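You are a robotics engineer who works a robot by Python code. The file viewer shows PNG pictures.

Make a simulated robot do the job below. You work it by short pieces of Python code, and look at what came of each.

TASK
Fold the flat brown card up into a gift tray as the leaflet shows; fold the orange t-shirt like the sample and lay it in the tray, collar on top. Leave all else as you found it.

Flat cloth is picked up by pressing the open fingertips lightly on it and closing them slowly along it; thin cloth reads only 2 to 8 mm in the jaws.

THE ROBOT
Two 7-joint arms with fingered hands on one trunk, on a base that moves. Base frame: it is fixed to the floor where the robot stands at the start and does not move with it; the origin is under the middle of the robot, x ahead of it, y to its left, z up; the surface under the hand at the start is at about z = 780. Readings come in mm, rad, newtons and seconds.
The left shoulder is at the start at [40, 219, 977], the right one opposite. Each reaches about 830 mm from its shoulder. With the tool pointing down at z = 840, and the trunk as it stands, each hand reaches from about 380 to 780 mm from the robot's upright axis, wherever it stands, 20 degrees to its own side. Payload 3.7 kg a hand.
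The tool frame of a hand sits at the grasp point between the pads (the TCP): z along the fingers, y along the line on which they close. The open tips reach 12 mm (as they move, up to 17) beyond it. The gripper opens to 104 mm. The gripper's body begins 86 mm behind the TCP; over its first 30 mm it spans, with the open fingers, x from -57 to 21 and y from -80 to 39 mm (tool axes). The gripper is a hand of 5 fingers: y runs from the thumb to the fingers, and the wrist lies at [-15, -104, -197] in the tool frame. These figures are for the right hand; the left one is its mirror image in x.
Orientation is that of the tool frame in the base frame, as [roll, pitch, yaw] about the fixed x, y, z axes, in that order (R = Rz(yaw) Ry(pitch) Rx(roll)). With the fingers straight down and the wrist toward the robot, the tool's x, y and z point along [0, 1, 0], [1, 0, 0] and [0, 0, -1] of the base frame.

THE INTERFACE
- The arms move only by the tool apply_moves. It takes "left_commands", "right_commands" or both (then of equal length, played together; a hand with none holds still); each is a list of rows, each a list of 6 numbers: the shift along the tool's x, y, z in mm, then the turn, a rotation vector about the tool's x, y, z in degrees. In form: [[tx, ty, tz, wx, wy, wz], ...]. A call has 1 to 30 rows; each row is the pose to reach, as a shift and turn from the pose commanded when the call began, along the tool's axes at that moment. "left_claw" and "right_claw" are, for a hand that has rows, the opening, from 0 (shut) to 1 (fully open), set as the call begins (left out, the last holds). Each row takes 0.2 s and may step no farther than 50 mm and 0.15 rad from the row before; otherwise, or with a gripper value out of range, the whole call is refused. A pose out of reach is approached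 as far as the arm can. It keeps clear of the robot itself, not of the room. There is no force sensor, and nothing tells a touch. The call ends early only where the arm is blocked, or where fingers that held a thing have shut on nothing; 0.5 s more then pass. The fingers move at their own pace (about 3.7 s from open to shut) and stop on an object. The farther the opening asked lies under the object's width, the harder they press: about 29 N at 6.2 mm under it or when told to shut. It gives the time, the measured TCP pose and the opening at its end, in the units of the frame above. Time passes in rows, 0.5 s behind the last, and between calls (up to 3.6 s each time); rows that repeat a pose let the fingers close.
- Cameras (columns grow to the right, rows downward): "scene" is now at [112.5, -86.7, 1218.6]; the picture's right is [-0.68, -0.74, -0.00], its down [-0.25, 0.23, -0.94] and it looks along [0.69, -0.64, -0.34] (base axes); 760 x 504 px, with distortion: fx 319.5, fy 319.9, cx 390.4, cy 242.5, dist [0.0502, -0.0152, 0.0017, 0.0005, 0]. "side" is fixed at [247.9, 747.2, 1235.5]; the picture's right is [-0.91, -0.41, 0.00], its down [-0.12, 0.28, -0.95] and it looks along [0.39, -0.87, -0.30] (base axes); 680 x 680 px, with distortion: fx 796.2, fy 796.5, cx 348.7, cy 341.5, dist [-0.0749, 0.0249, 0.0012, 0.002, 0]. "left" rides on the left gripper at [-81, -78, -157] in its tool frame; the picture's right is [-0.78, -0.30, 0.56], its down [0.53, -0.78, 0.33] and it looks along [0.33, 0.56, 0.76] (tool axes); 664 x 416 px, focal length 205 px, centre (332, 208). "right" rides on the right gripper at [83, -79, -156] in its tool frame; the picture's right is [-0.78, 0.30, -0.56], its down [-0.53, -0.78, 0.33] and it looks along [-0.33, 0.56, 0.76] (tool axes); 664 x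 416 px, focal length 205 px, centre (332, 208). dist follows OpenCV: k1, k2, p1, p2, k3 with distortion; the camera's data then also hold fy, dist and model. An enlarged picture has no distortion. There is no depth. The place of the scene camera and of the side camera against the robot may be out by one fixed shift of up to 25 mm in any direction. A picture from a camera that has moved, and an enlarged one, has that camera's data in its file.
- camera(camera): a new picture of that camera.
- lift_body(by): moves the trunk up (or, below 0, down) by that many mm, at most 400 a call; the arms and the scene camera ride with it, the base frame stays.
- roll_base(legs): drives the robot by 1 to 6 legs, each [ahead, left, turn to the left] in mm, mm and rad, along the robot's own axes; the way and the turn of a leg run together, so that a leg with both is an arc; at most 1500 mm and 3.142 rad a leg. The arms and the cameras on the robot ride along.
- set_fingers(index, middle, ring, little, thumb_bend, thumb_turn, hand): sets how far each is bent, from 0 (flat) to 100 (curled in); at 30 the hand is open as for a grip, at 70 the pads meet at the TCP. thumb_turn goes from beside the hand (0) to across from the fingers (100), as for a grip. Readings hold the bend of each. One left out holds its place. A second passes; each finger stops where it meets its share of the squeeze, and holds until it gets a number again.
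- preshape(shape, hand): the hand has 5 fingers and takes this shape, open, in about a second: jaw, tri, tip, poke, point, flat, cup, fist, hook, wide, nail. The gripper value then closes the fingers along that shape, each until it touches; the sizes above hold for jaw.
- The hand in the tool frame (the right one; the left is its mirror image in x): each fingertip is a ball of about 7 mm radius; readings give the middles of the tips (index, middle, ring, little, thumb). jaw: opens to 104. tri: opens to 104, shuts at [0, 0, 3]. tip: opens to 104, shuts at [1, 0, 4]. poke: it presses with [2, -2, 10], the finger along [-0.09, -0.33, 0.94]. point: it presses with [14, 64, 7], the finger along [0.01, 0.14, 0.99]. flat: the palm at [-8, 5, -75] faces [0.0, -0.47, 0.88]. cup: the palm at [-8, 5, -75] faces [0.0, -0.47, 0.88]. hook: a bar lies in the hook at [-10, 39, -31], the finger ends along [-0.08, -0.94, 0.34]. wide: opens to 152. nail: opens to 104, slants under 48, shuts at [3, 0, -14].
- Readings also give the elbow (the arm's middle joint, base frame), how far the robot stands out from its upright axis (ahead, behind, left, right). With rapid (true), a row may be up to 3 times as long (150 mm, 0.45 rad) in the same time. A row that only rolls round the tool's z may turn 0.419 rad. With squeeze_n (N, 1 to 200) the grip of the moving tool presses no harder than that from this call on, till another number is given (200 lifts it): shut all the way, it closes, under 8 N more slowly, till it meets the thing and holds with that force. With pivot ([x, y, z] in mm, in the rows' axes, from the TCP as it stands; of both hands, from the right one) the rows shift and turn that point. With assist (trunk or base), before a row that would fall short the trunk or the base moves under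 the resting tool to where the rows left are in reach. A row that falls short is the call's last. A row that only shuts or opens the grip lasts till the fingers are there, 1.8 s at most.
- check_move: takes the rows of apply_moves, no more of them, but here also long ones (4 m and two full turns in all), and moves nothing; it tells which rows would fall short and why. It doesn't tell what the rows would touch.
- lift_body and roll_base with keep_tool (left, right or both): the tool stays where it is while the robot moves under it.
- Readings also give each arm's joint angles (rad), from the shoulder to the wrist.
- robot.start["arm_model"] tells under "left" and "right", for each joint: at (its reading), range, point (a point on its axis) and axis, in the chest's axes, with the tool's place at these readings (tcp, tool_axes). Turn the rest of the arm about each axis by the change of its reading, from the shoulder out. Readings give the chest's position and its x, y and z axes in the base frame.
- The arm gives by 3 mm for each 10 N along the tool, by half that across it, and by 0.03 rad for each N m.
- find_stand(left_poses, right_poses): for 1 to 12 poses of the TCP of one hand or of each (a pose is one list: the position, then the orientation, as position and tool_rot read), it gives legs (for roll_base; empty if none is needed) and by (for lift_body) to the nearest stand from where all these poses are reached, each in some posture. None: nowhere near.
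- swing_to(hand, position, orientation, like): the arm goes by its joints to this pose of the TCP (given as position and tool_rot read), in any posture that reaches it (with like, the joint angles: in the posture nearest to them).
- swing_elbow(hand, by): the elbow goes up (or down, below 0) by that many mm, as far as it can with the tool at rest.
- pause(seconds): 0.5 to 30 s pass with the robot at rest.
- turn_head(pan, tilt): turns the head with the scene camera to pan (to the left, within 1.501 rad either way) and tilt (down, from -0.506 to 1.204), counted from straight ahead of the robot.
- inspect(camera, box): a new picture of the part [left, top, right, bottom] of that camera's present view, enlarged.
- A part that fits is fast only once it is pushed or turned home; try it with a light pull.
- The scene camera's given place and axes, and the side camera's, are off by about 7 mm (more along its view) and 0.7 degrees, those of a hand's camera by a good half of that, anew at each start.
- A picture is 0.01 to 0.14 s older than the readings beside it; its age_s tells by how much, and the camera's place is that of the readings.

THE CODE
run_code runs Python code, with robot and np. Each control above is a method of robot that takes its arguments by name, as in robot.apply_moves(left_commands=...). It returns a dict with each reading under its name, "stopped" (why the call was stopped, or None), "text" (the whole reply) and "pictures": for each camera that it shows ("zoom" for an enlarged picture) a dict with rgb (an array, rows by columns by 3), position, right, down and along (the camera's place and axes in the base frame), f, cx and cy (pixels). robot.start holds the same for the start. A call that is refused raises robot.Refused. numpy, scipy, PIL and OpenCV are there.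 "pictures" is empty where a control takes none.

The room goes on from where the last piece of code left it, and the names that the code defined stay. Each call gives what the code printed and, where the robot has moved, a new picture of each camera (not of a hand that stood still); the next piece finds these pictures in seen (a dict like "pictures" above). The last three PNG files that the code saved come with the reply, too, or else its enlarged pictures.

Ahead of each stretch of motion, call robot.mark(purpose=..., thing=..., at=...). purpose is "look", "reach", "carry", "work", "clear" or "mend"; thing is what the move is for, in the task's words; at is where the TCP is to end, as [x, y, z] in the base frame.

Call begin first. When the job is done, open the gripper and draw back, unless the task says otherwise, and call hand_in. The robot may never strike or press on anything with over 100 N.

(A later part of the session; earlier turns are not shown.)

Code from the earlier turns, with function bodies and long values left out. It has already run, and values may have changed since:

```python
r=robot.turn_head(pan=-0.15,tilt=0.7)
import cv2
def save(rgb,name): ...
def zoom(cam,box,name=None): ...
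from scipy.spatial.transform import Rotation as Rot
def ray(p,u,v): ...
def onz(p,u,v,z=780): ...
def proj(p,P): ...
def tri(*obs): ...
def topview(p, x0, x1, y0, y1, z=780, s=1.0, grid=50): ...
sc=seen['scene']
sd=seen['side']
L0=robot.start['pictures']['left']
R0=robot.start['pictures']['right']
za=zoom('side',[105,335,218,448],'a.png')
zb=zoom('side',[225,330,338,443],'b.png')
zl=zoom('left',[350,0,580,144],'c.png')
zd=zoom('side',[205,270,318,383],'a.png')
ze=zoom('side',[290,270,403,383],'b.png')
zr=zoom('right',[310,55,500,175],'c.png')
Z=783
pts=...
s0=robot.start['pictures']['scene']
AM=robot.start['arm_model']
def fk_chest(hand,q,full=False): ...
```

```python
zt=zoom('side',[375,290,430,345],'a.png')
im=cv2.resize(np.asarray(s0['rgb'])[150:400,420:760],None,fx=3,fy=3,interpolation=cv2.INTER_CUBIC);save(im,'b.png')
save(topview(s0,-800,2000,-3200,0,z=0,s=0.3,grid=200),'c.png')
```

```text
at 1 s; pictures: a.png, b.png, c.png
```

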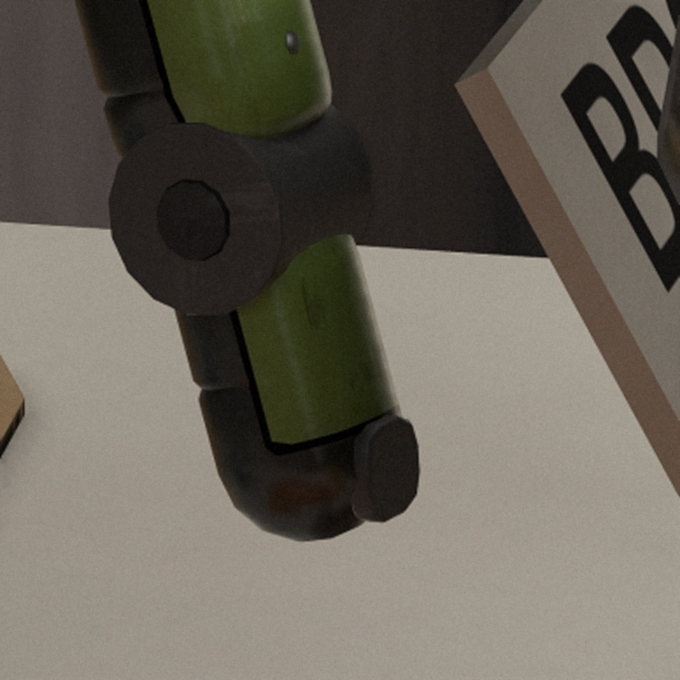

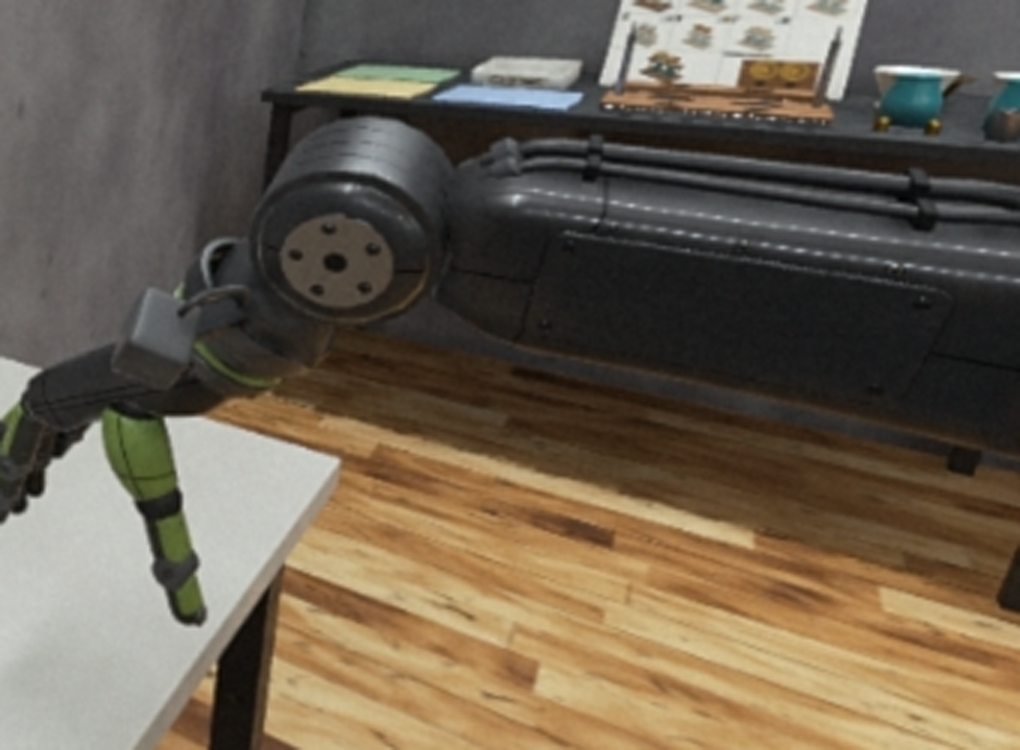

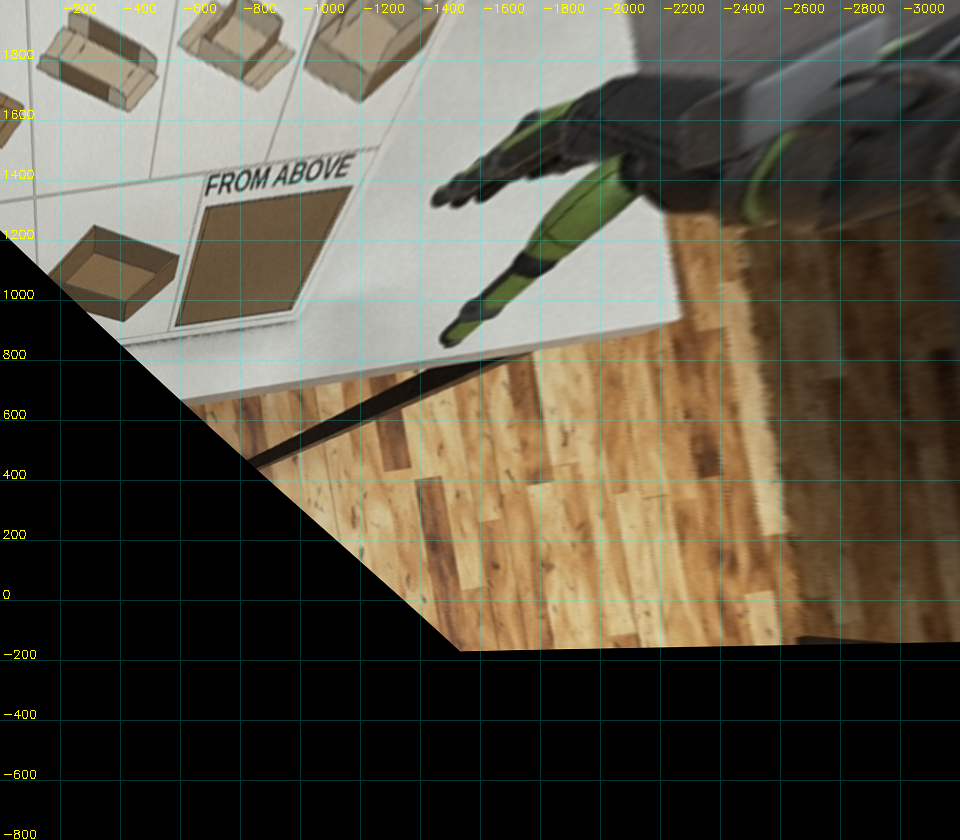

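```python
from scipy.spatial.transform import Slerp
from scipy.optimize import least_squares
TA=np.radians(9.5)
Uv=np.array([np.cos(TA),np.sin(TA),0]);Vv=np.array([-np.sin(TA),np.cos(TA),0]);Zv=np.array([0,0,1.])
def T(u,v,z=780): return u*Uv+v*Vv+z*Zv
def toT(P): P=np.array(P,float); return np.array([P@Uv,P@Vv,P[2]])
ST=dict(r)  if False else {}
def rpy(a): return Rot.from_euler('xyz',a).as_matrix()
def Rz(d): return Rot.from_euler('z',d,degrees=True).as_matrix()
def Rx(d): return Rot.from_euler('x',d,degrees=True).as_matrix()
def Ry(d): return Rot.from_euler('y',d,degrees=True).as_matrix()
RD=np.array([[0,1,0],[1,0,0],[0,0,-1.]]).T
def ori(yaw,tilt=0,roll=0):
    # yaw: heading of tool y (deg, base frame); tilt>0: finger side lower (tips point back to the thumb side); roll about tool y
    return Rz(yaw)@RD@Rx(tilt)@Ry(roll)
CMD={}
LOG=[]
def upd(r,sync=()):
    global ST
    ST={k:v for k,v in r.items() if k not in('pictures',)}
    for h in sync: CMD[h]=meas(h)
    return r
def meas(h): return np.array(ST[h+'_position'],float),rpy(ST[h+'_tool_rot'])
def tips(h):
    P,R=meas(h);return P+np.array(ST[h+'_fingertips'])@R.T
upd(r,('left','right')) if 'left_position' in r else None
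def interp(a,b,step=40,ang=0.12,n=None):
    (P0,R0_),(P1,R1)=a,b
    rv=Rot.from_matrix(R0_.T@R1).as_rotvec()
    if n is None: n=max(1,int(np.ceil(max(np.linalg.norm(P1-P0)/step,np.linalg.norm(rv)/ang))))
    return [(P0+(P1-P0)*t,R0_@Rot.from_rotvec(rv*t).as_matrix()) for t in np.arange(1,n+1)/n]
def path(start,*wps,step=40,ang=0.12):
    out=[];cur=start
    for w in wps:
        s=w[2] if len(w)>2 else step
        w=(np.array(w[0],float),w[1] if w[1] is not None else cur[1])
        out+=interp(cur,w,s,ang);cur=w
    return out
def rows(base,poses):
    P0,R0_=base
    return [[round(float(x),3) for x in np.r_[R0_.T@(P-P0),np.degrees(Rot.from_matrix(R0_.T@R).as_rotvec())]] for P,R in poses]
def show(hs=('left','right')):
    for h in hs:
        P,R=meas(h);Pc,Rc=CMD[h]
        print(h,'T',toT(P),'err',toT(P-Pc),'rot err',np.degrees(Rot.from_matrix(Rc.T@R).as_rotvec()),'open',ST[h+'_opening'],'elbowT',toT(ST[h+'_elbow']),'q',np.round(ST[h+'_joint angles'],2).tolist())
def go(left=None,right=None,lc=None,rc=None,quiet=False,**kw):
    n=max(len(left or []),len(right or []))
    seq={}
    for h,s in(('left',left),('right',right)):
        if s: seq[h]=list(s)+[s[-1]]*(n-len(s))
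    k=int(np.ceil(n/30));sz=int(np.ceil(n/k))
    for i in range(0,n,sz):
        a=dict(kw)
        for h in seq: a[h+'_commands']=rows(CMD[h],seq[h][i:i+sz])
        if i==0:
            if lc is not None:a['left_claw']=lc
            if rc is not None:a['right_claw']=rc
        r=robot.apply_moves(**a);upd(r);LOG.append(r['text'])
        if r['stopped']:
            print('STOPPED',r['stopped']);print(r['text'][:600])
            for h in seq: CMD[h]=meas(h)
            break
        for h in seq: CMD[h]=seq[h][min(i+sz,n)-1]
    if not quiet: show(seq.keys())
    return r
def chk(left=None,right=None):
    for h,s in(('left',left),('right',right)):
        if s:
            if len(s)>30: s=[s[int(round(i))] for i in np.linspace(0,len(s)-1,30)]
            print(h,robot.check_move(**{h+'_commands':rows(CMD[h],s)})['text'][:500])
def chest():
    return np.array(ST['chest position'],float),np.array(ST['chest axes'],float).T
def ik(h,P,R,q0,ch=None,wq=3.0):
    c,Rc=ch or chest();Pl=Rc.T@(P-c);Rl=Rc.T@R
    rg=np.array(AM[h]['range']);q0=np.clip(q0,rg[:,0]+.03,rg[:,1]-.03)
    def f(q):
        p,r_=fk_chest(h,q);return np.r_[p-Pl,200*Rot.from_matrix(Rl.T@r_).as_rotvec(),wq*(q-q0)]
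    s=least_squares(f,q0,bounds=(rg[:,0]+.02,rg[:,1]-.02))
    p,r_,pts_,_=fk_chest(h,s.x,True)
    return s.x,float(np.linalg.norm(s.fun[:6])),c+pts_@Rc.T
r=robot.camera(camera='scene');print(r.keys());
print(ori(0,37)@np.array([0,.602,.799]))
print(robot.find_stand(right_poses=[list(T(850,-670,790))+list(Rot.from_matrix(ori(99.5)).as_euler('xyz'))])['text'])
save(topview(R0,-300,600,-700,200,z=200,s=0.8),'a.png')
```

```text
dict_keys(['stopped', 'text', 'taken', 'pictures'])
[-0.  0. -1.]
legs: [[375.0, -450.0, 0.0], [0.0, 0.0, 0.524]]
by: 200.0
at 1 s; pictures: scene, side, a.png
```

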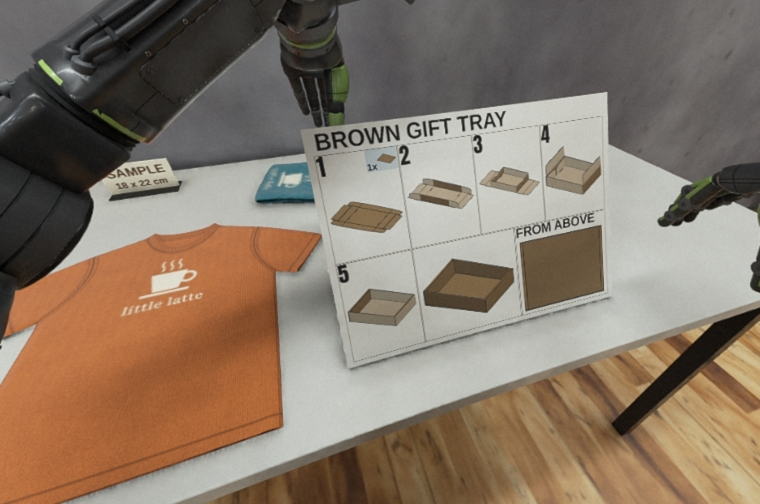

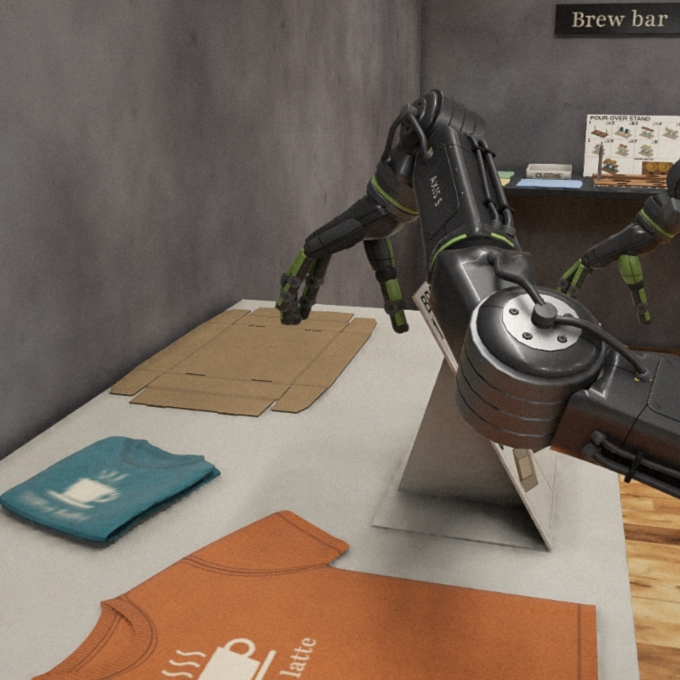

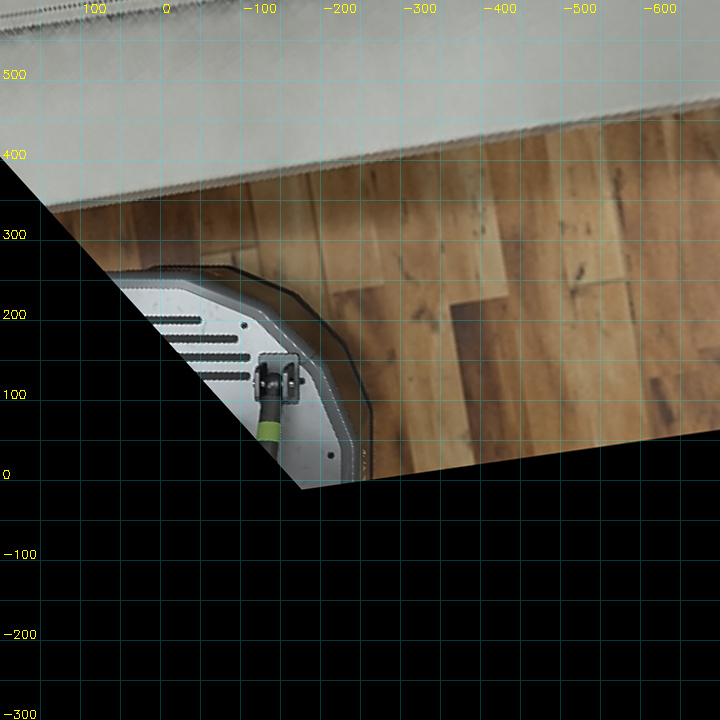

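```python
upd(robot.start,('left','right'))
robot.mark(purpose='reach',thing='flat brown card',at=T(850,-670,790).tolist())
lp=path(CMD['left'],([605,90,1005],ori(0)),([540,220,1005],None),([440,270,1000],None))
rp=interp(CMD['right'],(np.array([400,-270,1000.]),ori(0)),n=len(lp))
go(lp,rp)
r=upd(robot.lift_body(by=150),('left','right'));show()
r=upd(robot.roll_base(legs=[[120,-900,0.3]]),('left','right'));print(r['stopped'],r['robot x, y, heading'],r['stands out'],r['chest position']);show()
```

```text
left T [ 478.5  194.8 1000.7] err [-0.   1.1  0.7] rot err [ 0.1 -0.  -0.1] open 103.7 elbowT [ 290.5  440.1 1016.9] q [1.73, 1.03, -0.96, 1.95, 1.41, -1.83, 0.83]
right T [ 348.7 -331.3 1001.7] err [-1.2  1.   1.7] rot err [-0.1  0.  -0. ] open 103.7 elbowT [ -27.  -445.8 1201. ] q [0.05, 2.33, 0.38, 2.08, 2.0, -1.0, 0.76]
left T [ 479.1  195.2 1150.4] err [0. 0. 0.] rot err [0. 0. 0.] open 103.7 elbowT [ 290.5  440.1 1166.8] q [1.73, 1.03, -0.96, 1.95, 1.41, -1.83, 0.83]
right T [ 350.1 -331.2 1150.7] err [0. 0. 0.] rot err [0. 0. 0.] open 103.7 elbowT [ -26.6 -443.7 1354.1] q [0.05, 2.34, 0.37, 2.08, 2.0, -0.99, 0.75]
stopped in leg 1: the robot was blocked (the scanner: something stands in the base's way); the commanded pose is now the measured one [188.4, -711.0, 0.245] [520.0, 370.0, 560.0, 520.0] [186.7, -710.6, 1126.8]
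left T [ 484.2 -427.5 1151. ] err [0. 0. 0.] rot err [0. 0. 0.] open 103.7 elbowT [ 242.5 -235.3 1167.9] q [1.74, 1.03, -0.96, 1.95, 1.41, -1.83, 0.83]
right T [ 485.4 -969.7 1151.2] err [0. 0. 0.] rot err [0. 0. 0.] open 103.7 elbowT [  146.1 -1169.4  1354. ] q [0.05, 2.34, 0.37, 2.08, 2.01, -0.99, 0.75]
at 16 s; pictures: scene, right, left, side
```

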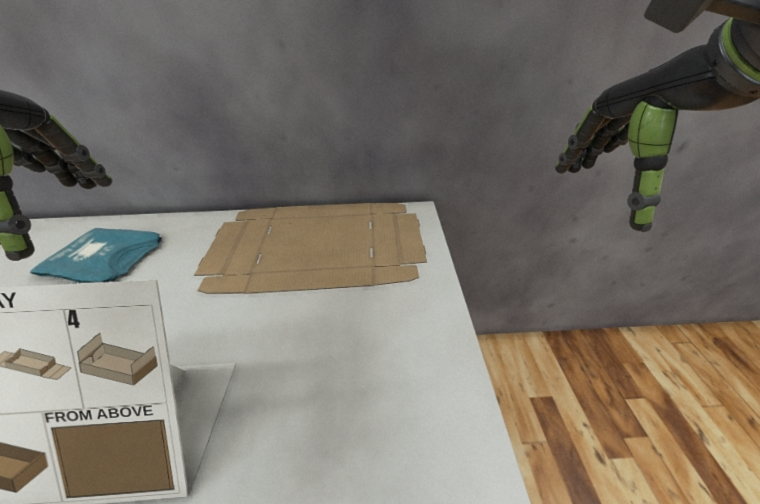

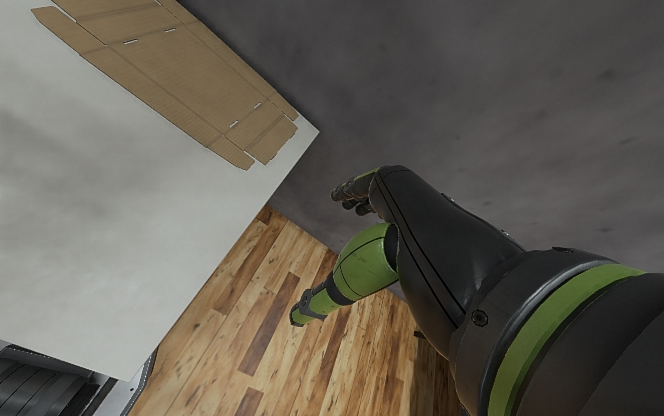

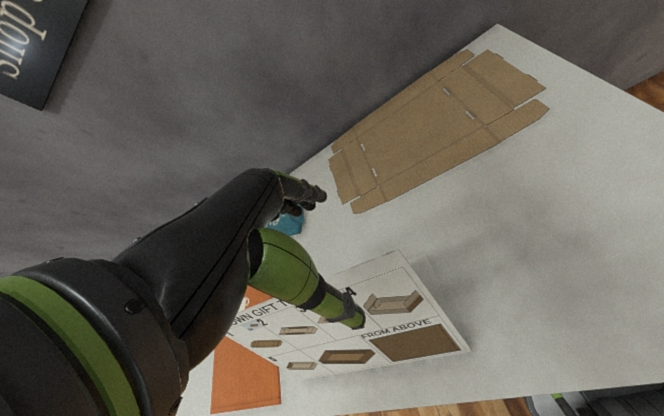

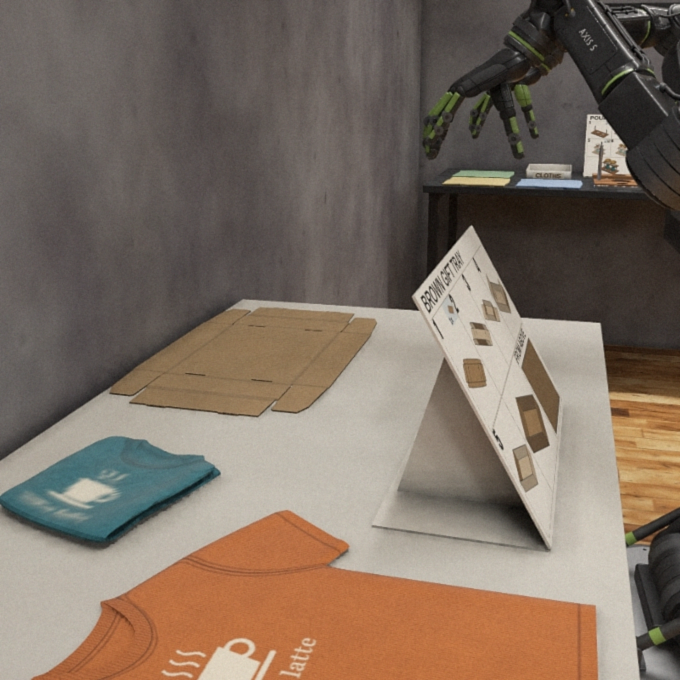

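```python
S1=dict(seen);sc1=S1['scene']
print('wall',toT(onz(sc1,478,333,0)),toT(onz(sc1,755,321,0)))
print('table',[toT(onz(sc1,u,v,780)) for u,v in[(434,201),(478,335),(528,495),(30,218)]])
print('corner R cam',toT(onz(S1['right'],131,381)),toT(onz(S1['right'],319,131)), 'tri',toT(tri((sc1,434,201),(S1['right'],319,131),(S1['left'],498,24))[0]))
print('leaflet',toT(onz(sc1,236,363)),toT(onz(sc1,187,497)),toT(tri((sc1,157,280),(S1['side'],472,226),(S1['left'],398,250))[0]))
print('robot',toT([188.4,-711,0]))
def topT(p,u0,u1,v0,v1,z=780,s=1.0,grid=50):
    q=dict(p);M=np.array([Uv,Vv,Zv])
    for k in('position','right','down','along'): q[k]=M@np.array(p[k])
    return topview(q,u0,u1,v0,v1,z,s,grid)
z=zoom('scene',[180,160,450,339])
save(topT(z,650,1100,-950,-250,783,1.6),'a.png')
save(topT(S1['left'],200,1100,-1000,200,783,0.9),'b.png')
zoom('right',[0,300,186,416],'c.png')
```

```text
wall [ 1067.6 -1223.6     0. ] [ 1056.8 -2573.9     0. ]
table [array([1036.3, -937. ,  780. ]), array([ 551.3, -937. ,  780. ]), array([ 304.9, -932.5,  780. ]), array([1028. ,  218.5,  780. ])]
corner R cam [ 273.2 -910.7  780. ] [1055.1 -909.3  780. ] tri [1029.1 -918.7  788.6]
leaflet [ 527.4 -481.5  780. ] [ 337.3 -474.8  780. ] [ 489.3 -466.9 1041.3]
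robot [  68.5 -732.3    0. ]
at 16 s; pictures: a.png, b.png, c.png
```

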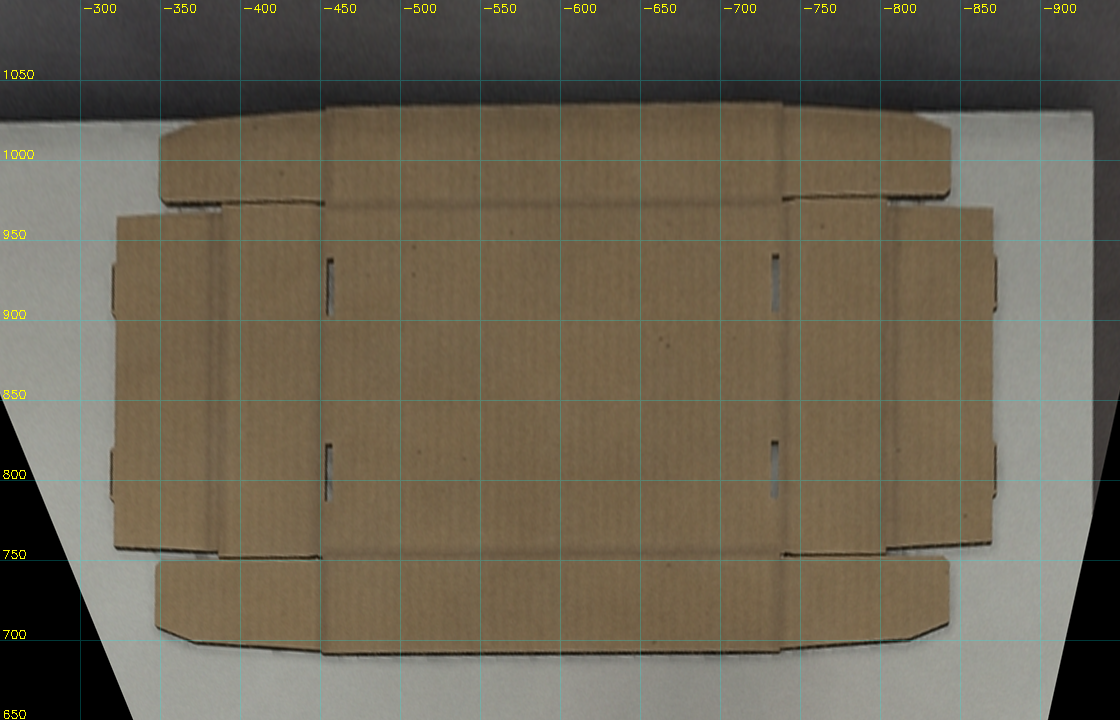

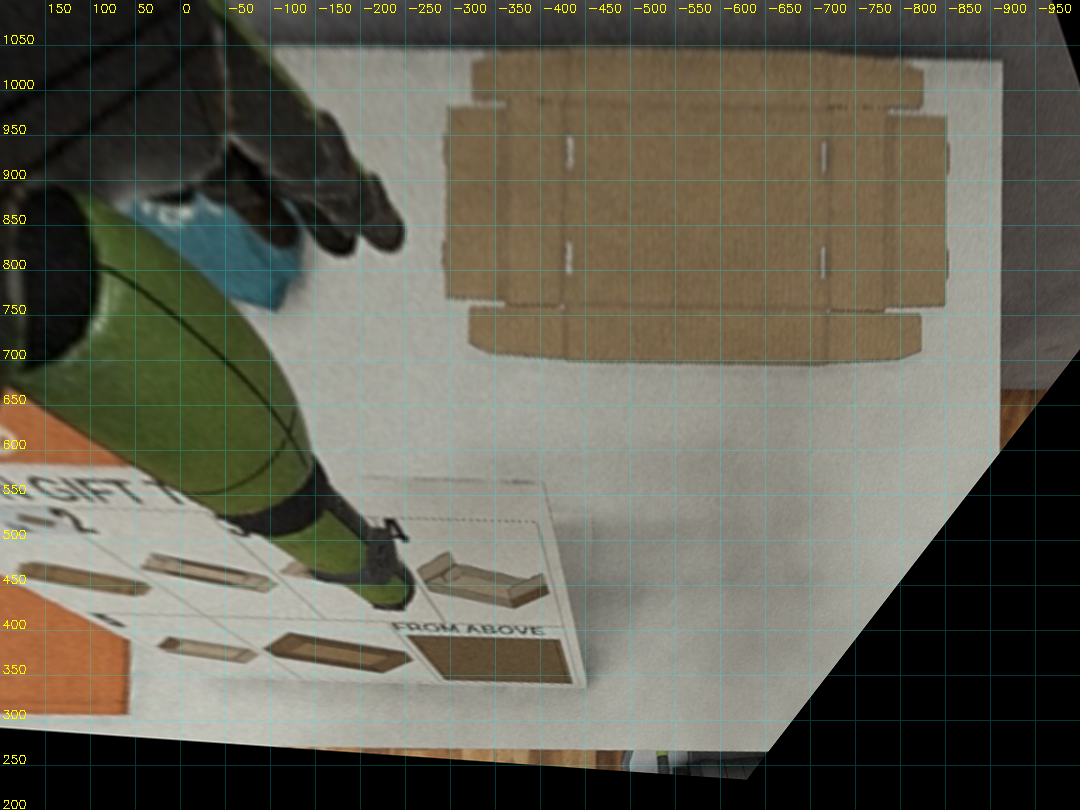

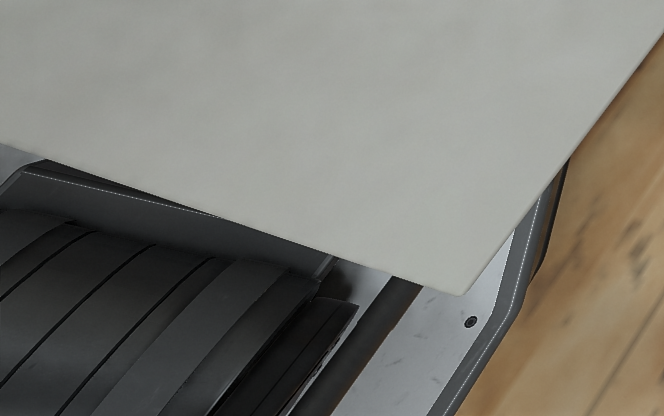

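```python
def legto(a,b):
    # a,b = (u,v,heading deg rel. table frame); constant twist leg
    d=np.array(b[:2],float)-np.array(a[:2],float);th=np.radians(b[2]-a[2]);m=np.radians(a[2])+th/2
    k=1 if abs(th)<1e-6 else (th/2)/np.sin(th/2)
    return [float(k*(d[0]*np.cos(m)+d[1]*np.sin(m))),float(k*(-d[0]*np.sin(m)+d[1]*np.cos(m))),float(th)]
def stand():
    x,y,h=ST['robot x, y, heading'];p=toT([x,y,0]);return (p[0],p[1],np.degrees(h-TA))
def drive(*wps,**kw):
    cur=stand();legs=[]
    for w in wps: legs.append(legto(cur,w));cur=w
    print(np.round(legs,2).tolist())
    r=upd(robot.roll_base(legs=legs,**kw),('left','right'));print(r['stopped'],np.round(stand(),1),r['stands out']);return r
robot.mark(purpose='reach',thing='flat brown card',at=T(847,-659,790).tolist())
r=drive((-100,-830,4.5),(465,-1325,90)) if False else drive((-100,-850,4.5),(230,-1310,80),(465,-1325,90))
r=upd(robot.turn_head(pan=-0.2,tilt=0.8));show()
```

```text
[[-177.21, -104.02, -0.0], [-69.97, -605.23, 1.32], [5.55, -235.71, 0.17]]
None [  459.6 -1334.8    89.6] [520.0, 370.0, 560.0, 520.0]
left T [ 193.6 -890.  1150.9] err [-0.5  0.1 -0.1] rot err [ 0.1 -0.  -0. ] open 103.7 elbowT [  -20.1 -1114.   1168.2] q [1.74, 1.03, -0.96, 1.95, 1.41, -1.83, 0.83]
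right T [ 733.7 -938.3 1151.3] err [-0.4  0.1  0. ] rot err [ 0.  -0.1 -0. ] open 103.7 elbowT [  901.7 -1294.7  1354. ] q [0.05, 2.34, 0.37, 2.08, 2.01, -0.99, 0.75]
at 24 s; pictures: scene, right, left, side
```

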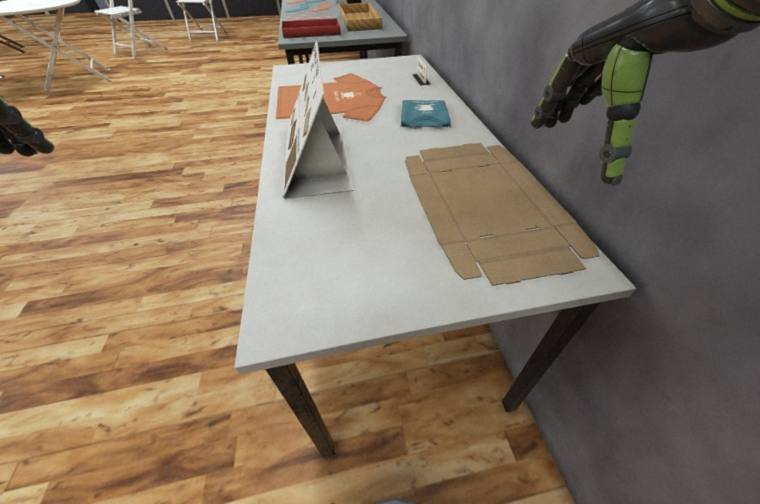

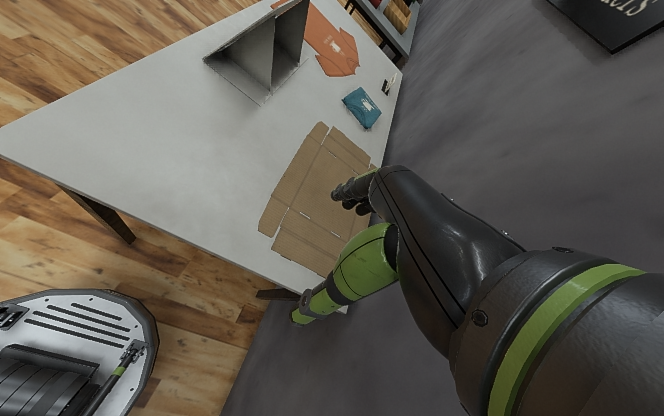

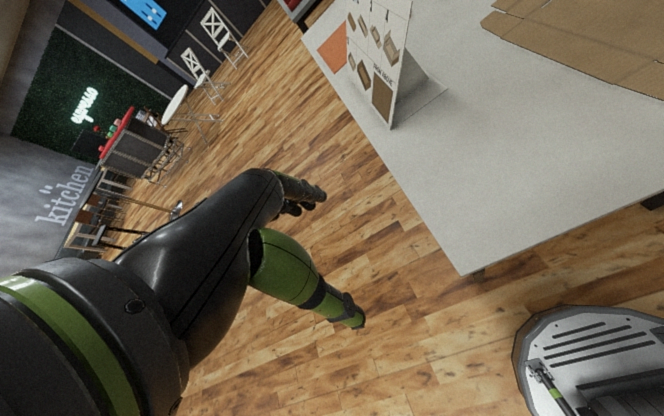

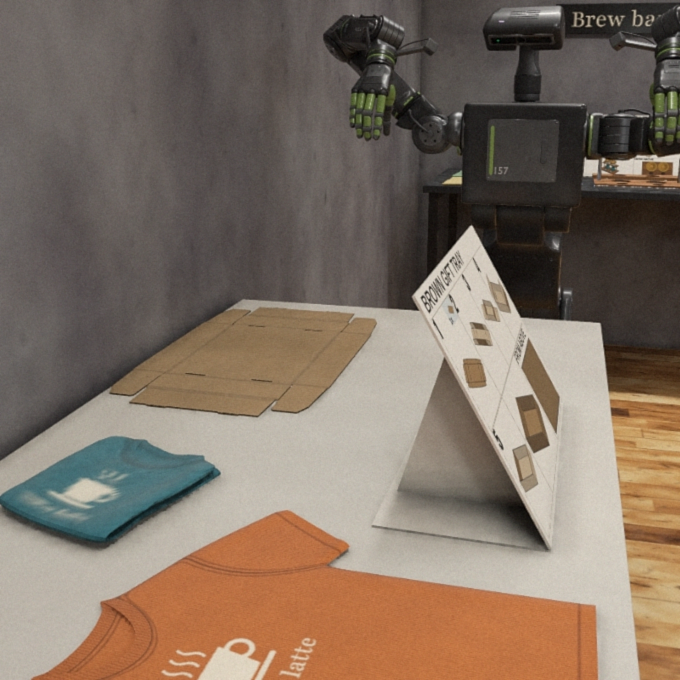

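```python
S2=dict(seen);z_s1=z
z_s2=zoom('scene',[390,135,620,290],'a.png')
z_r2=zoom('right',[215,115,455,285],'b.png')
z_sd=zoom('side',[100,220,390,510],'c.png')
print({k:v for k,v in z_s2.items() if k!='rgb'})
```

```text
{'position': array([  674.4, -1115.7,  1316.1]), 'right': array([ 1., -0.,  0.]), 'down': array([-0. , -0.7, -0.7]), 'along': array([ 0. ,  0.7, -0.7]), 'f': 1044.8, 'cx': 13.3, 'cy': 349.7, 'age_s': 0.024}
at 24 s; pictures: a.png, b.png, c.png
```

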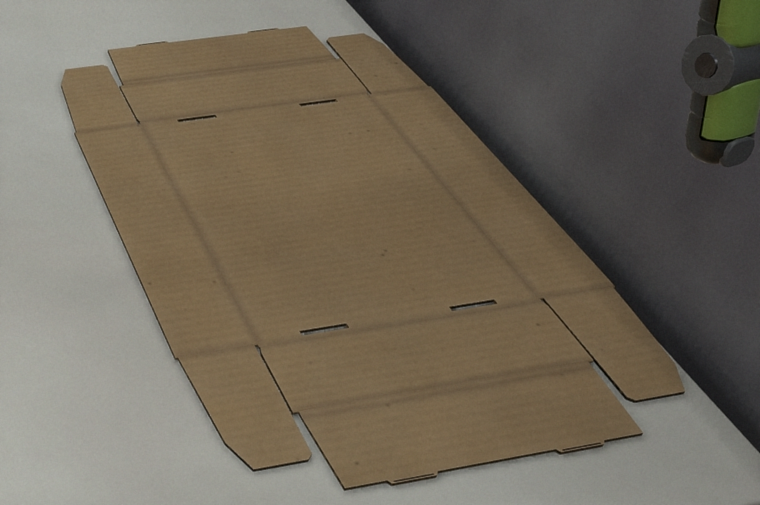

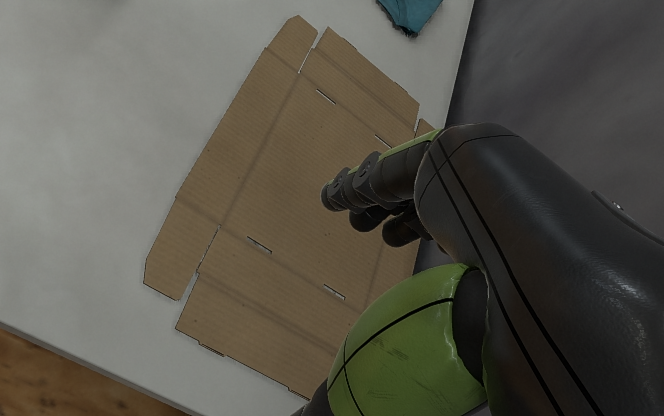

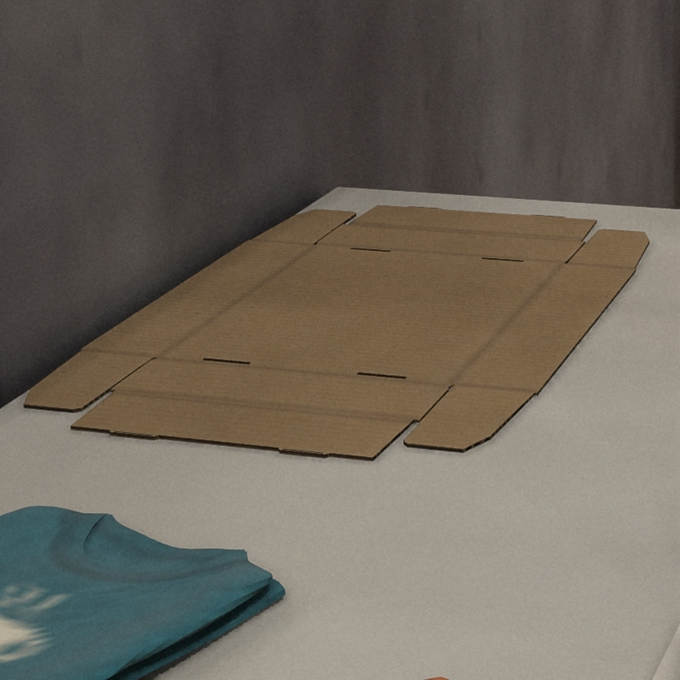

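```python
OBS=[]  # (cam, picture, name, u, v, sigma_px)
def add(cam,p,d,sig=1.5):
    for k,(u,v) in d.items(): OBS.append((cam,p,k,u,v,sig))
add('side',zb,dict(IC_LN=(198,514),BC_LN=(403,329),S_LN=(223,303),ET_LN=(432,492)),3)
add('side',za,dict(IC_LF=(147,401),BC_LF=(364,228),S_LF=(546,237)),3)
add('side',ze,dict(IC_RN=(386,262),BC_RN=(307,372),S_RN=(143,365),ET_RN=(514,292)),3)
add('side',zd,dict(IC_RF=(331,224),BC_RF=(168,324),S_RF=(313,339),T_RF=(231,177)),3)
add('side',S2['side'],dict(T_RN=(601,322),LF_TR=(472,226),LF_TL=(413,296),LF_BL=(551,551)),1)
add('left',zl,dict(IC_LN=(213,380),IC_LF=(56,276),BC_LN=(388,234),BC_LF=(167,151),S_LN=(331,202),S_LF=(214,160),ET_LN=(301,386)),2)
add('right',zr,dict(IC_RN=(395,340),IC_RF=(385,202),BC_RN=(300,269),BC_RF=(302,121),S_RN=(297,226),S_RF=(298.5,149),ET_RN=(379,364),T_RF=(414,199)),2)
add('scene',z_s2,dict(IC_LN=(108,50),IC_LF=(306,27),IC_RN=(344,488),IC_RF=(641,433),S_LN=(197,118),S_LF=(318,102),S_RN=(324,328),S_RF=(473,305),BC_LN=(139,123),BC_RN=(257,346),BC_RF=(542,299),ET_RN=(253,469),ET_LN=(65,69)),2)
add('right',z_r2,dict(IC_LN=(327,27),IC_RN=(175,328),S_LN=(326,96),S_RN=(259,245),S_RF=(334,292),BC_RN=(219,226),ET_RN=(143,283),ET_LN=(298,15),IC_LF=(420,104)),2)
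def fromtop(p,d,u1,v1,s,z=783): return {k:tuple(proj(p,T(u1-r/s,v1-c/s,z))[0]) for k,(c,r) in d.items()}
add('scene',z_s1,fromtop(z_s1,dict(IC_LN=(114,546),IC_LF=(117,217),IC_RN=(991,542),IC_RF=(993,208),S_LN=(329,472),S_LF=(330,287),S_RN=(775,469),S_RF=(775.5,283),ET_LN=(156,626),ET_RN=(948,622),T_RF=(1093,112)),1100,-250,1.6),2)
add('left',S1['left'],fromtop(S1['left'],dict(S_LN=(569,258),S_LF=(570,152),S_RN=(823,262),S_RF=(824,156),IC_RN=(944,305),IC_RF=(947,117),T_RF=(1002,61)),1100,200,0.9),0.8)
add('right',S1['right'],dict(T_RN=(130.5,382),T_RF=(319,131)),1)
add('left',S2['left'],dict(T_RN=(461,275)),1)
add('left',S1['left'],dict(LF_TR=(398,250)),1)
add('scene',S2['scene'],dict(T_RN=(235,366),T_RF=(636,289),LF_TR=(317,42)),1)
add('scene',S1['scene'],dict(LF_TR=(157,280)),1)
add('scene',sc,dict(LF_TR=(607,92),LF_TL=(301,130),LF_BL=(348,368)),1)
add('scene',s0,dict(LF_TR=(347,236),T_RN=(534,302)),1)
KNOWN=[] # (cam,p,P,u,v,sig)
tp=tips('right');print(proj(z_s2,tp[4]),proj(z_r2,tp[:3]),proj(S2['right'],tp[4]))
KNOWN.append(('scene',z_s2,tp[4],709,143,14))
CAMS=['scene','side','left','right'];CAL={c:np.zeros(6) for c in CAMS}
def corr(p,x):
    q=dict(p);B=np.array([p['right'],p['down'],p['along']],float).T
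    U_,_,Vt=np.linalg.svd(B);B=U_@Vt
    q['position']=np.array(p['position'])+B@x[:3];B2=B@Rot.from_rotvec(np.radians(x[3:])).as_matrix()
    q['right'],q['down'],q['along']=B2.T;return q
def bundle():
    names=sorted({o[2] for o in OBS});X0=[]
    for n in names:
        ob=[(o[1],o[3],o[4]) for o in OBS if o[2]==n]
        X0.append(tri(*ob)[0] if len(ob)>1 else onz(*ob[0],783))
    pri={'scene':[8,8,10,.6,.6,.6],'side':[14,14,16,.6,.6,.6],'left':[3,3,4,.4,.4,.4],'right':[3,3,4,.4,.4,.4]}
    def f(x):
        C={c:x[6*i:6*i+6] for i,c in enumerate(CAMS)};X=x[25:].reshape(-1,3);zc=x[24];res=[]
        for cam,p,n,u,v,s in OBS: res+=list((proj(corr(p,C[cam]),X[names.index(n)])[0]-[u,v])/s)
        for cam,p,P,u,v,s in KNOWN: res+=list((proj(corr(p,C[cam]),P)[0]-[u,v])/s)
        for c in CAMS: res+=list(C[c]/pri[c])
        for n,P in zip(names,X):
            if n.split('_')[0] in('IC','BC','S','ET'): res.append((P[2]-zc)/0.5)
            if n[:2]=='T_': res.append((P[2]-zc+3)/0.7)
        res.append((zc-783)/6)
        return np.array(res)
    s=least_squares(f,np.r_[np.zeros(24),783,np.ravel(X0)],loss='soft_l1')
    for i,c in enumerate(CAMS): CAL[c]=s.x[6*i:6*i+6];print(c,np.round(CAL[c],2).tolist())
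    print('card z',s.x[24],'rms',np.sqrt(np.mean(s.fun**2)))
    return {n:P for n,P in zip(names,s.x[25:].reshape(-1,3))},s
PT,s=bundle()
for n,P in PT.items(): print(n,toT(P))
res=s.fun[:2*len(OBS)].reshape(-1,2)
print([(o[0],o[2],np.round(r_,1).tolist()) for o,r_ in zip(OBS,res) if np.abs(r_).max()>2])
```

```text
[[708.8 104.2]] [[350.5 199.1]
 [378.5 218. ]
 [411.5 235.3]] [[309.4 314.8]]
scene [-7.48, -2.97, -8.85, 0.17, 0.05, 0.54]
side [-4.72, -10.55, -8.59, -0.42, 0.15, 0.41]
left [3.55, -4.45, -4.41, 0.25, 0.24, -0.16]
right [1.07, 6.33, -3.48, -0.52, 0.01, 0.09]
card z 783.6294356702978 rms 3.547487426427616
BC_LF [ 990.3 -439.5  783.6]
BC_LN [ 762.8 -436.1  783.6]
BC_RF [ 987.8 -733.1  783.6]
BC_RN [ 759.6 -731.3  783.5]
ET_LN [ 720.2 -330.8  783.7]
ET_RN [ 714.8 -836.4  783.6]
IC_LF [ 984.  -306.1  783.6]
IC_LN [ 771.7 -304.5  783.7]
IC_RF [ 978.6 -866.4  783.6]
IC_RN [ 766.2 -863.4  783.5]
LF_BL [349.3 -44.4 783.3]
LF_TL [ 500.9  -48.7 1047.6]
LF_TR [ 487.2 -469.1 1049.7]
S_LF [ 935.9 -443.9  783.7]
S_LN [ 816.7 -442.8  783.8]
S_RF [ 933.6 -727.8  783.6]
S_RN [ 814.  -726.3  783.7]
T_RF [1044.3 -931.3  780.5]
T_RN [ 262.5 -919.2  780.9]
[('side', 'LF_TR', [0.3, -2.2]), ('right', 'T_RN', [2.9, 0.5]), ('right', 'T_RF', [3.0, 2.0]), ('left', 'T_RN', [-5.9, 3.1]), ('scene', 'LF_TR', [6.4, 50.6])]
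at 24 s; pictures: none, as the robot has not moved
```

```python
def draw_tips(p,hs=('left','right'),r=7.5):
    im=np.asarray(p['rgb']).astype(np.uint8).copy()
    for h in hs:
        for P in tips(h):
            d=(P-p['position'])@np.array(p['along'])
            if d<20: continue
            u,v=proj(p,P)[0]
            if abs(u)<3000 and abs(v)<3000: cv2.circle(im,(int(round(u)),int(round(v))),int(round(r*p['f']/d)),(255,0,0),1)
    return im
def bright(im,g=0.6): return (255*(np.asarray(im)/255.)**g).astype(np.uint8)
zr_t=zoom('right',[225,175,465,335]);zl_t=zoom('left',[200,175,440,335]);zs_t=zoom('scene',[515,95,665,195]);zd_t=zoom('side',[320,55,433,168])
save(np.hstack([bright(draw_tips(zr_t,['right'])),bright(draw_tips(zl_t,['left']))]),'a.png')
save(bright(draw_tips(zs_t)),'b.png');save(bright(draw_tips(zd_t)),'c.png')
print(proj(zr_t,tips('right')),proj(zl_t,tips('left')),proj(zs_t,tips('right')),proj(zd_t,tips('right')))
```

```text
[[325.6  55.5]
 [355.4  75.6]
 [390.4  94. ]
 [445.1 103.6]
 [239.4 363.6]] [[339.7  54.8]
 [309.9  77.9]
 [275.6  94.4]
 [219.2 104.1]
 [431.  361. ]] [[115.5  93. ]
 [177.7  86.4]
 [249.7  64.7]
 [345.4 -16.4]
 [471.3 358.7]] [[333.7 488.7]
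 [284.5 489.1]
 [234.1 477.2]
 [195.2 418.6]
 [393.4 468. ]]
at 24 s; pictures: a.png, b.png, c.png
```

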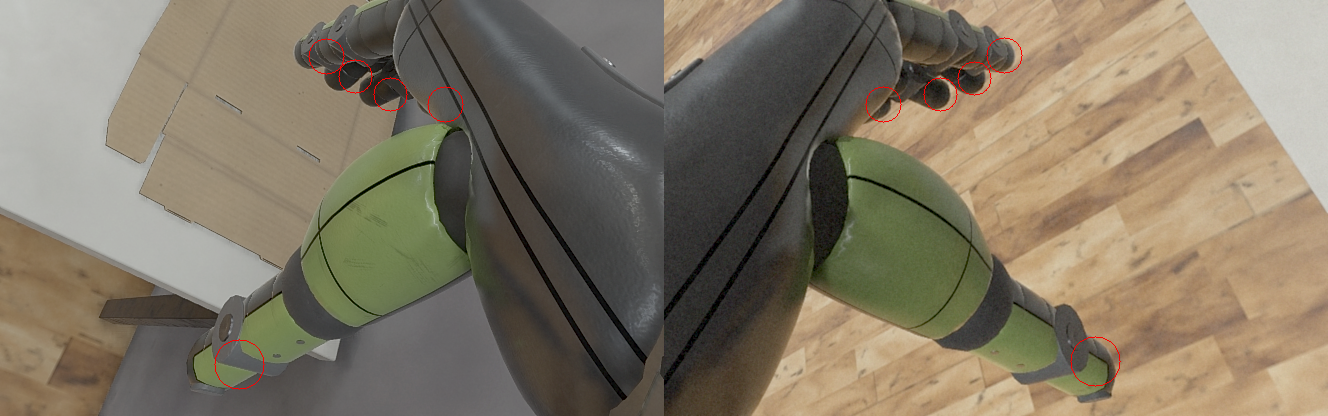

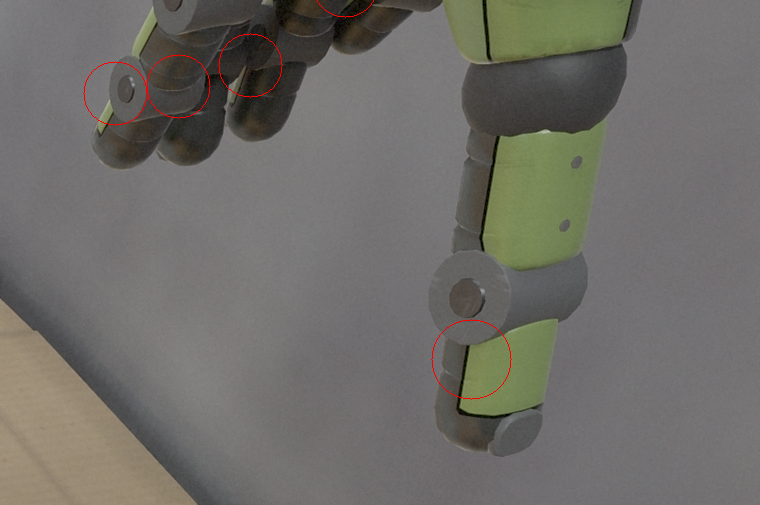

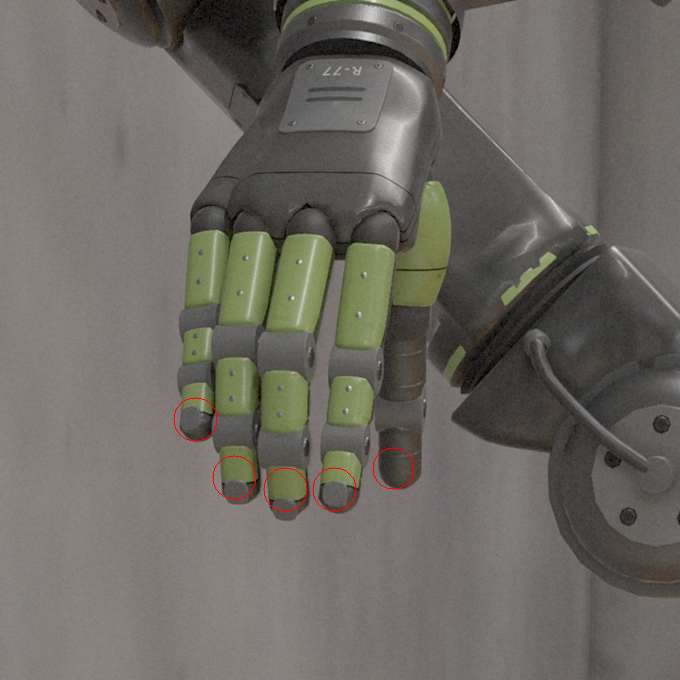

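```python
OBS=[o for o in OBS if not(o[1] is S2['scene'] and o[2]=='LF_TR')]
add('scene',S2['scene'],dict(LF_TL=(317,42)),1)
KNOWN=[]
tr,tl=tips('right'),tips('left')
for i,uv in zip((0,1,2,4),[(312,52),(344,75),(378,90),(212,368)]): KNOWN.append(('right',zr_t,tr[i],*uv,3))
for i,uv in zip((0,1,2,3,4),[(340,55),(308,77),(272,94),(216,102),(428,372)]): KNOWN.append(('left',zl_t,tl[i],*uv,3))
for i,uv in enumerate([(122,139),(190,134),(259,110),(357,24),(483,408)]): KNOWN.append(('scene',zs_t,tr[i],*uv,16))
for i,uv in enumerate([(339,492),(287,494),(239,484),(198,420),(401,468)]): KNOWN.append(('side',zd_t,tr[i],*uv,12))
def bundle():
    names=sorted({o[2] for o in OBS});X0=[]
    for n in names:
        ob=[(o[1],o[3],o[4]) for o in OBS if o[2]==n]
        X0.append(tri(*ob)[0] if len(ob)>1 else onz(*ob[0],783))
    pri={'scene':[10,10,12,.6,.6,.6],'side':[14,14,16,.6,.6,.6],'left':[3,3,4,.4,.4,.4],'right':[3,3,4,.4,.4,.4]}
    # each hand picture gets its own small pose error (told pose is 2-5 mm off)
    hp=[];
    for o in OBS:
        if o[0] in('left','right') and not any(np.allclose(o[1]['position'],q,atol=3) for q in hp): hp.append(np.array(o[1]['position']))
    hi=[next((i for i,q in enumerate(hp) if np.allclose(o[1]['position'],q,atol=3)),-1) if o[0] in('left','right') else -1 for o in OBS]
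    nX=3*len(names)
    def f(x):
        C={c:x[6*i:6*i+6] for i,c in enumerate(CAMS)};X=x[25:25+nX].reshape(-1,3);E=x[25+nX:].reshape(-1,6);zc=x[24];res=[]
        for (cam,p,n,u,v,s),k in zip(OBS,hi): res+=list((proj(corr(p,C[cam]+(E[k] if k>=0 else 0)),X[names.index(n)])[0]-[u,v])/s)
        for cam,p,P,u,v,s in KNOWN: res+=list((proj(corr(p,C[cam]),P)[0]-[u,v])/s)
        for c in CAMS: res+=list(C[c]/pri[c])
        res+=list((E/[2,2,2,.3,.3,.3]).ravel())
        for n,P in zip(names,X):
            if n.split('_')[0] in('IC','BC','S','ET'): res.append((P[2]-zc)/0.5)
            if n[:2]=='T_': res.append((P[2]-zc+3)/0.7)
        res.append((zc-783)/6)
        return np.array(res)
    s=least_squares(f,np.r_[np.zeros(24),783,np.ravel(X0),np.zeros(6*len(hp))],loss='soft_l1')
    for i,c in enumerate(CAMS): CAL[c]=s.x[6*i:6*i+6];print(c,np.round(CAL[c],2).tolist())
    print('card z',s.x[24],'rms',np.sqrt(np.mean(s.fun**2)));print(s.x[25+nX:].reshape(-1,6))
    return {n:P for n,P in zip(names,s.x[25:25+nX].reshape(-1,3))},s
PT,s=bundle()
for n,P in PT.items(): print(n,toT(P))
res=s.fun[:2*len(OBS)+2*len(KNOWN)].reshape(-1,2)
print([(o[0],o[2],np.round(r_,1).tolist()) for o,r_ in zip(OBS+KNOWN,res) if np.abs(r_).max()>1.5])
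```

```text
scene [-6.45, -4.45, -8.53, 0.21, -0.06, 0.38]
side [-0.37, -11.23, 2.01, -0.32, 0.01, 0.29]
left [-0.03, -0.45, 0.24, 0.05, 0.28, -0.31]
right [6.15, -1.1, 1.5, -0.58, -0.04, -0.11]
card z 787.1842059389336 rms 0.621505124885757
[[ 2.4 -5.  -1.5  0.3  0.5 -0. ]
 [ 0.5  0.7 -0.1 -0.1  0.   0.1]
 [-1.6  2.2 -2.8 -0.1 -0.3  0. ]
 [ 3.7 -2.8 -1.3  0.3  0.2 -0.2]
 [ 1.4  1.8 -1.  -0.6  0.2 -0.2]
 [-0.5  1.3 -0.1 -0.2 -0.1  0.2]]
BC_LF [ 986.2 -439.9  787.1]
BC_LN [ 760.7 -436.6  787.2]
BC_RF [ 985.3 -732.5  787.1]
BC_RN [ 758.7 -730.8  787.2]
ET_LN [ 718.1 -332.2  787.2]
ET_RN [ 714.5 -835.4  787.3]
IC_LF [ 979.6 -307.5  787.1]
IC_LN [ 769.  -306.   787.2]
IC_RF [ 976.8 -865.   787.1]
IC_RN [ 765.6 -862.2  787.1]
LF_BL [349.4 -45.6 788.7]
LF_TL [ 499.4  -48.9 1049.2]
LF_TR [ 488.2 -469.3 1049.7]
S_LF [ 932.5 -444.6  787.2]
S_LN [ 814.2 -443.7  787.3]
S_RF [ 931.4 -727.1  787.2]
S_RN [ 812.6 -725.8  787.3]
T_RF [1042.4 -929.9  784.1]
T_RN [ 265.6 -923.3  784.5]
[('scene', 'LF_TR', [-0.3, 1.9]), ('scene', 'LF_TL', [0.5, -1.8]), ('right', array([ 888. , -863.3, 1148.9]), [2.1, -1.7]), ('left', array([ 347.2, -904.6, 1148.9]), [-0.3, -2.8])]
at 24 s; pictures: none, as the robot has not moved
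```

```python
def C(cam,p): return corr(p,CAL[cam])
def oriT(yaw,tilt=0,roll=0): return ori(9.5+yaw,tilt,roll)
rp=path(CMD['right'],(T(820,-740,960),oriT(90),45),(T(856,-655,850),None,35),(T(858,-652,812),None,20),(T(858,-652,795),None,6))
chk(right=rp)
q=np.array(ST['right_joint angles'])
for P,R in rp[::3]+[rp[-1]]:
    q,e,pp=ik('right',P,R,q);print(np.round(q,2).tolist(),round(e,1),toT(pp[3]))
```

```text
right right hand would fall short: row 11, 12, 13, 14, 15, 16, 17 (row 11: joint 1, 2 at its end (1 is at the shoulder); short by 14.0 mm and 0.0 rad; another posture of the arm reaches the last pose; with assist the robot looks for a place from which the rows are in reach)
right fingertips at the last pose, as now bent (base frame): [[938.0, -445.0, 792.0], [955.0, -441.0, 791.0], [972.0, -439.0, 795.0], [987.0, -438.0, 814.0], [964.0, -560.0, 793.0]]
[-0.05, 2.33, 0.34, 2.05, 1.93, -0.9, 0.75] 0.0 [  902.5 -1270.1  1349.8]
[-0.42, 2.35, 0.32, 1.84, 1.8, -0.67, 0.69] 0.0 [  899.3 -1190.3  1327.9]
[-0.85, 2.39, 0.45, 1.47, 1.88, -0.52, 0.49] 0.1 [  888.8 -1109.3  1271.9]
[-1.13, 2.51, 0.46, 1.14, 2.23, -0.41, 0.16] 0.3 [  860.6 -1055.9  1223. ]
[-1.13, 2.55, 0.27, 1.22, 2.3, -0.14, 0.19] 53.8 [  853.6 -1051.   1223.7]
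[-1.13, 2.55, 0.23, 1.28, 2.0, -0.07, 0.5] 72.9 [  854.3 -1051.4  1223.4]
[-1.13, 2.55, 0.22, 1.29, 1.84, -0.06, 0.66] 76.5 [  854.4 -1051.4  1223.3]
at 24 s; pictures: scene, side
```

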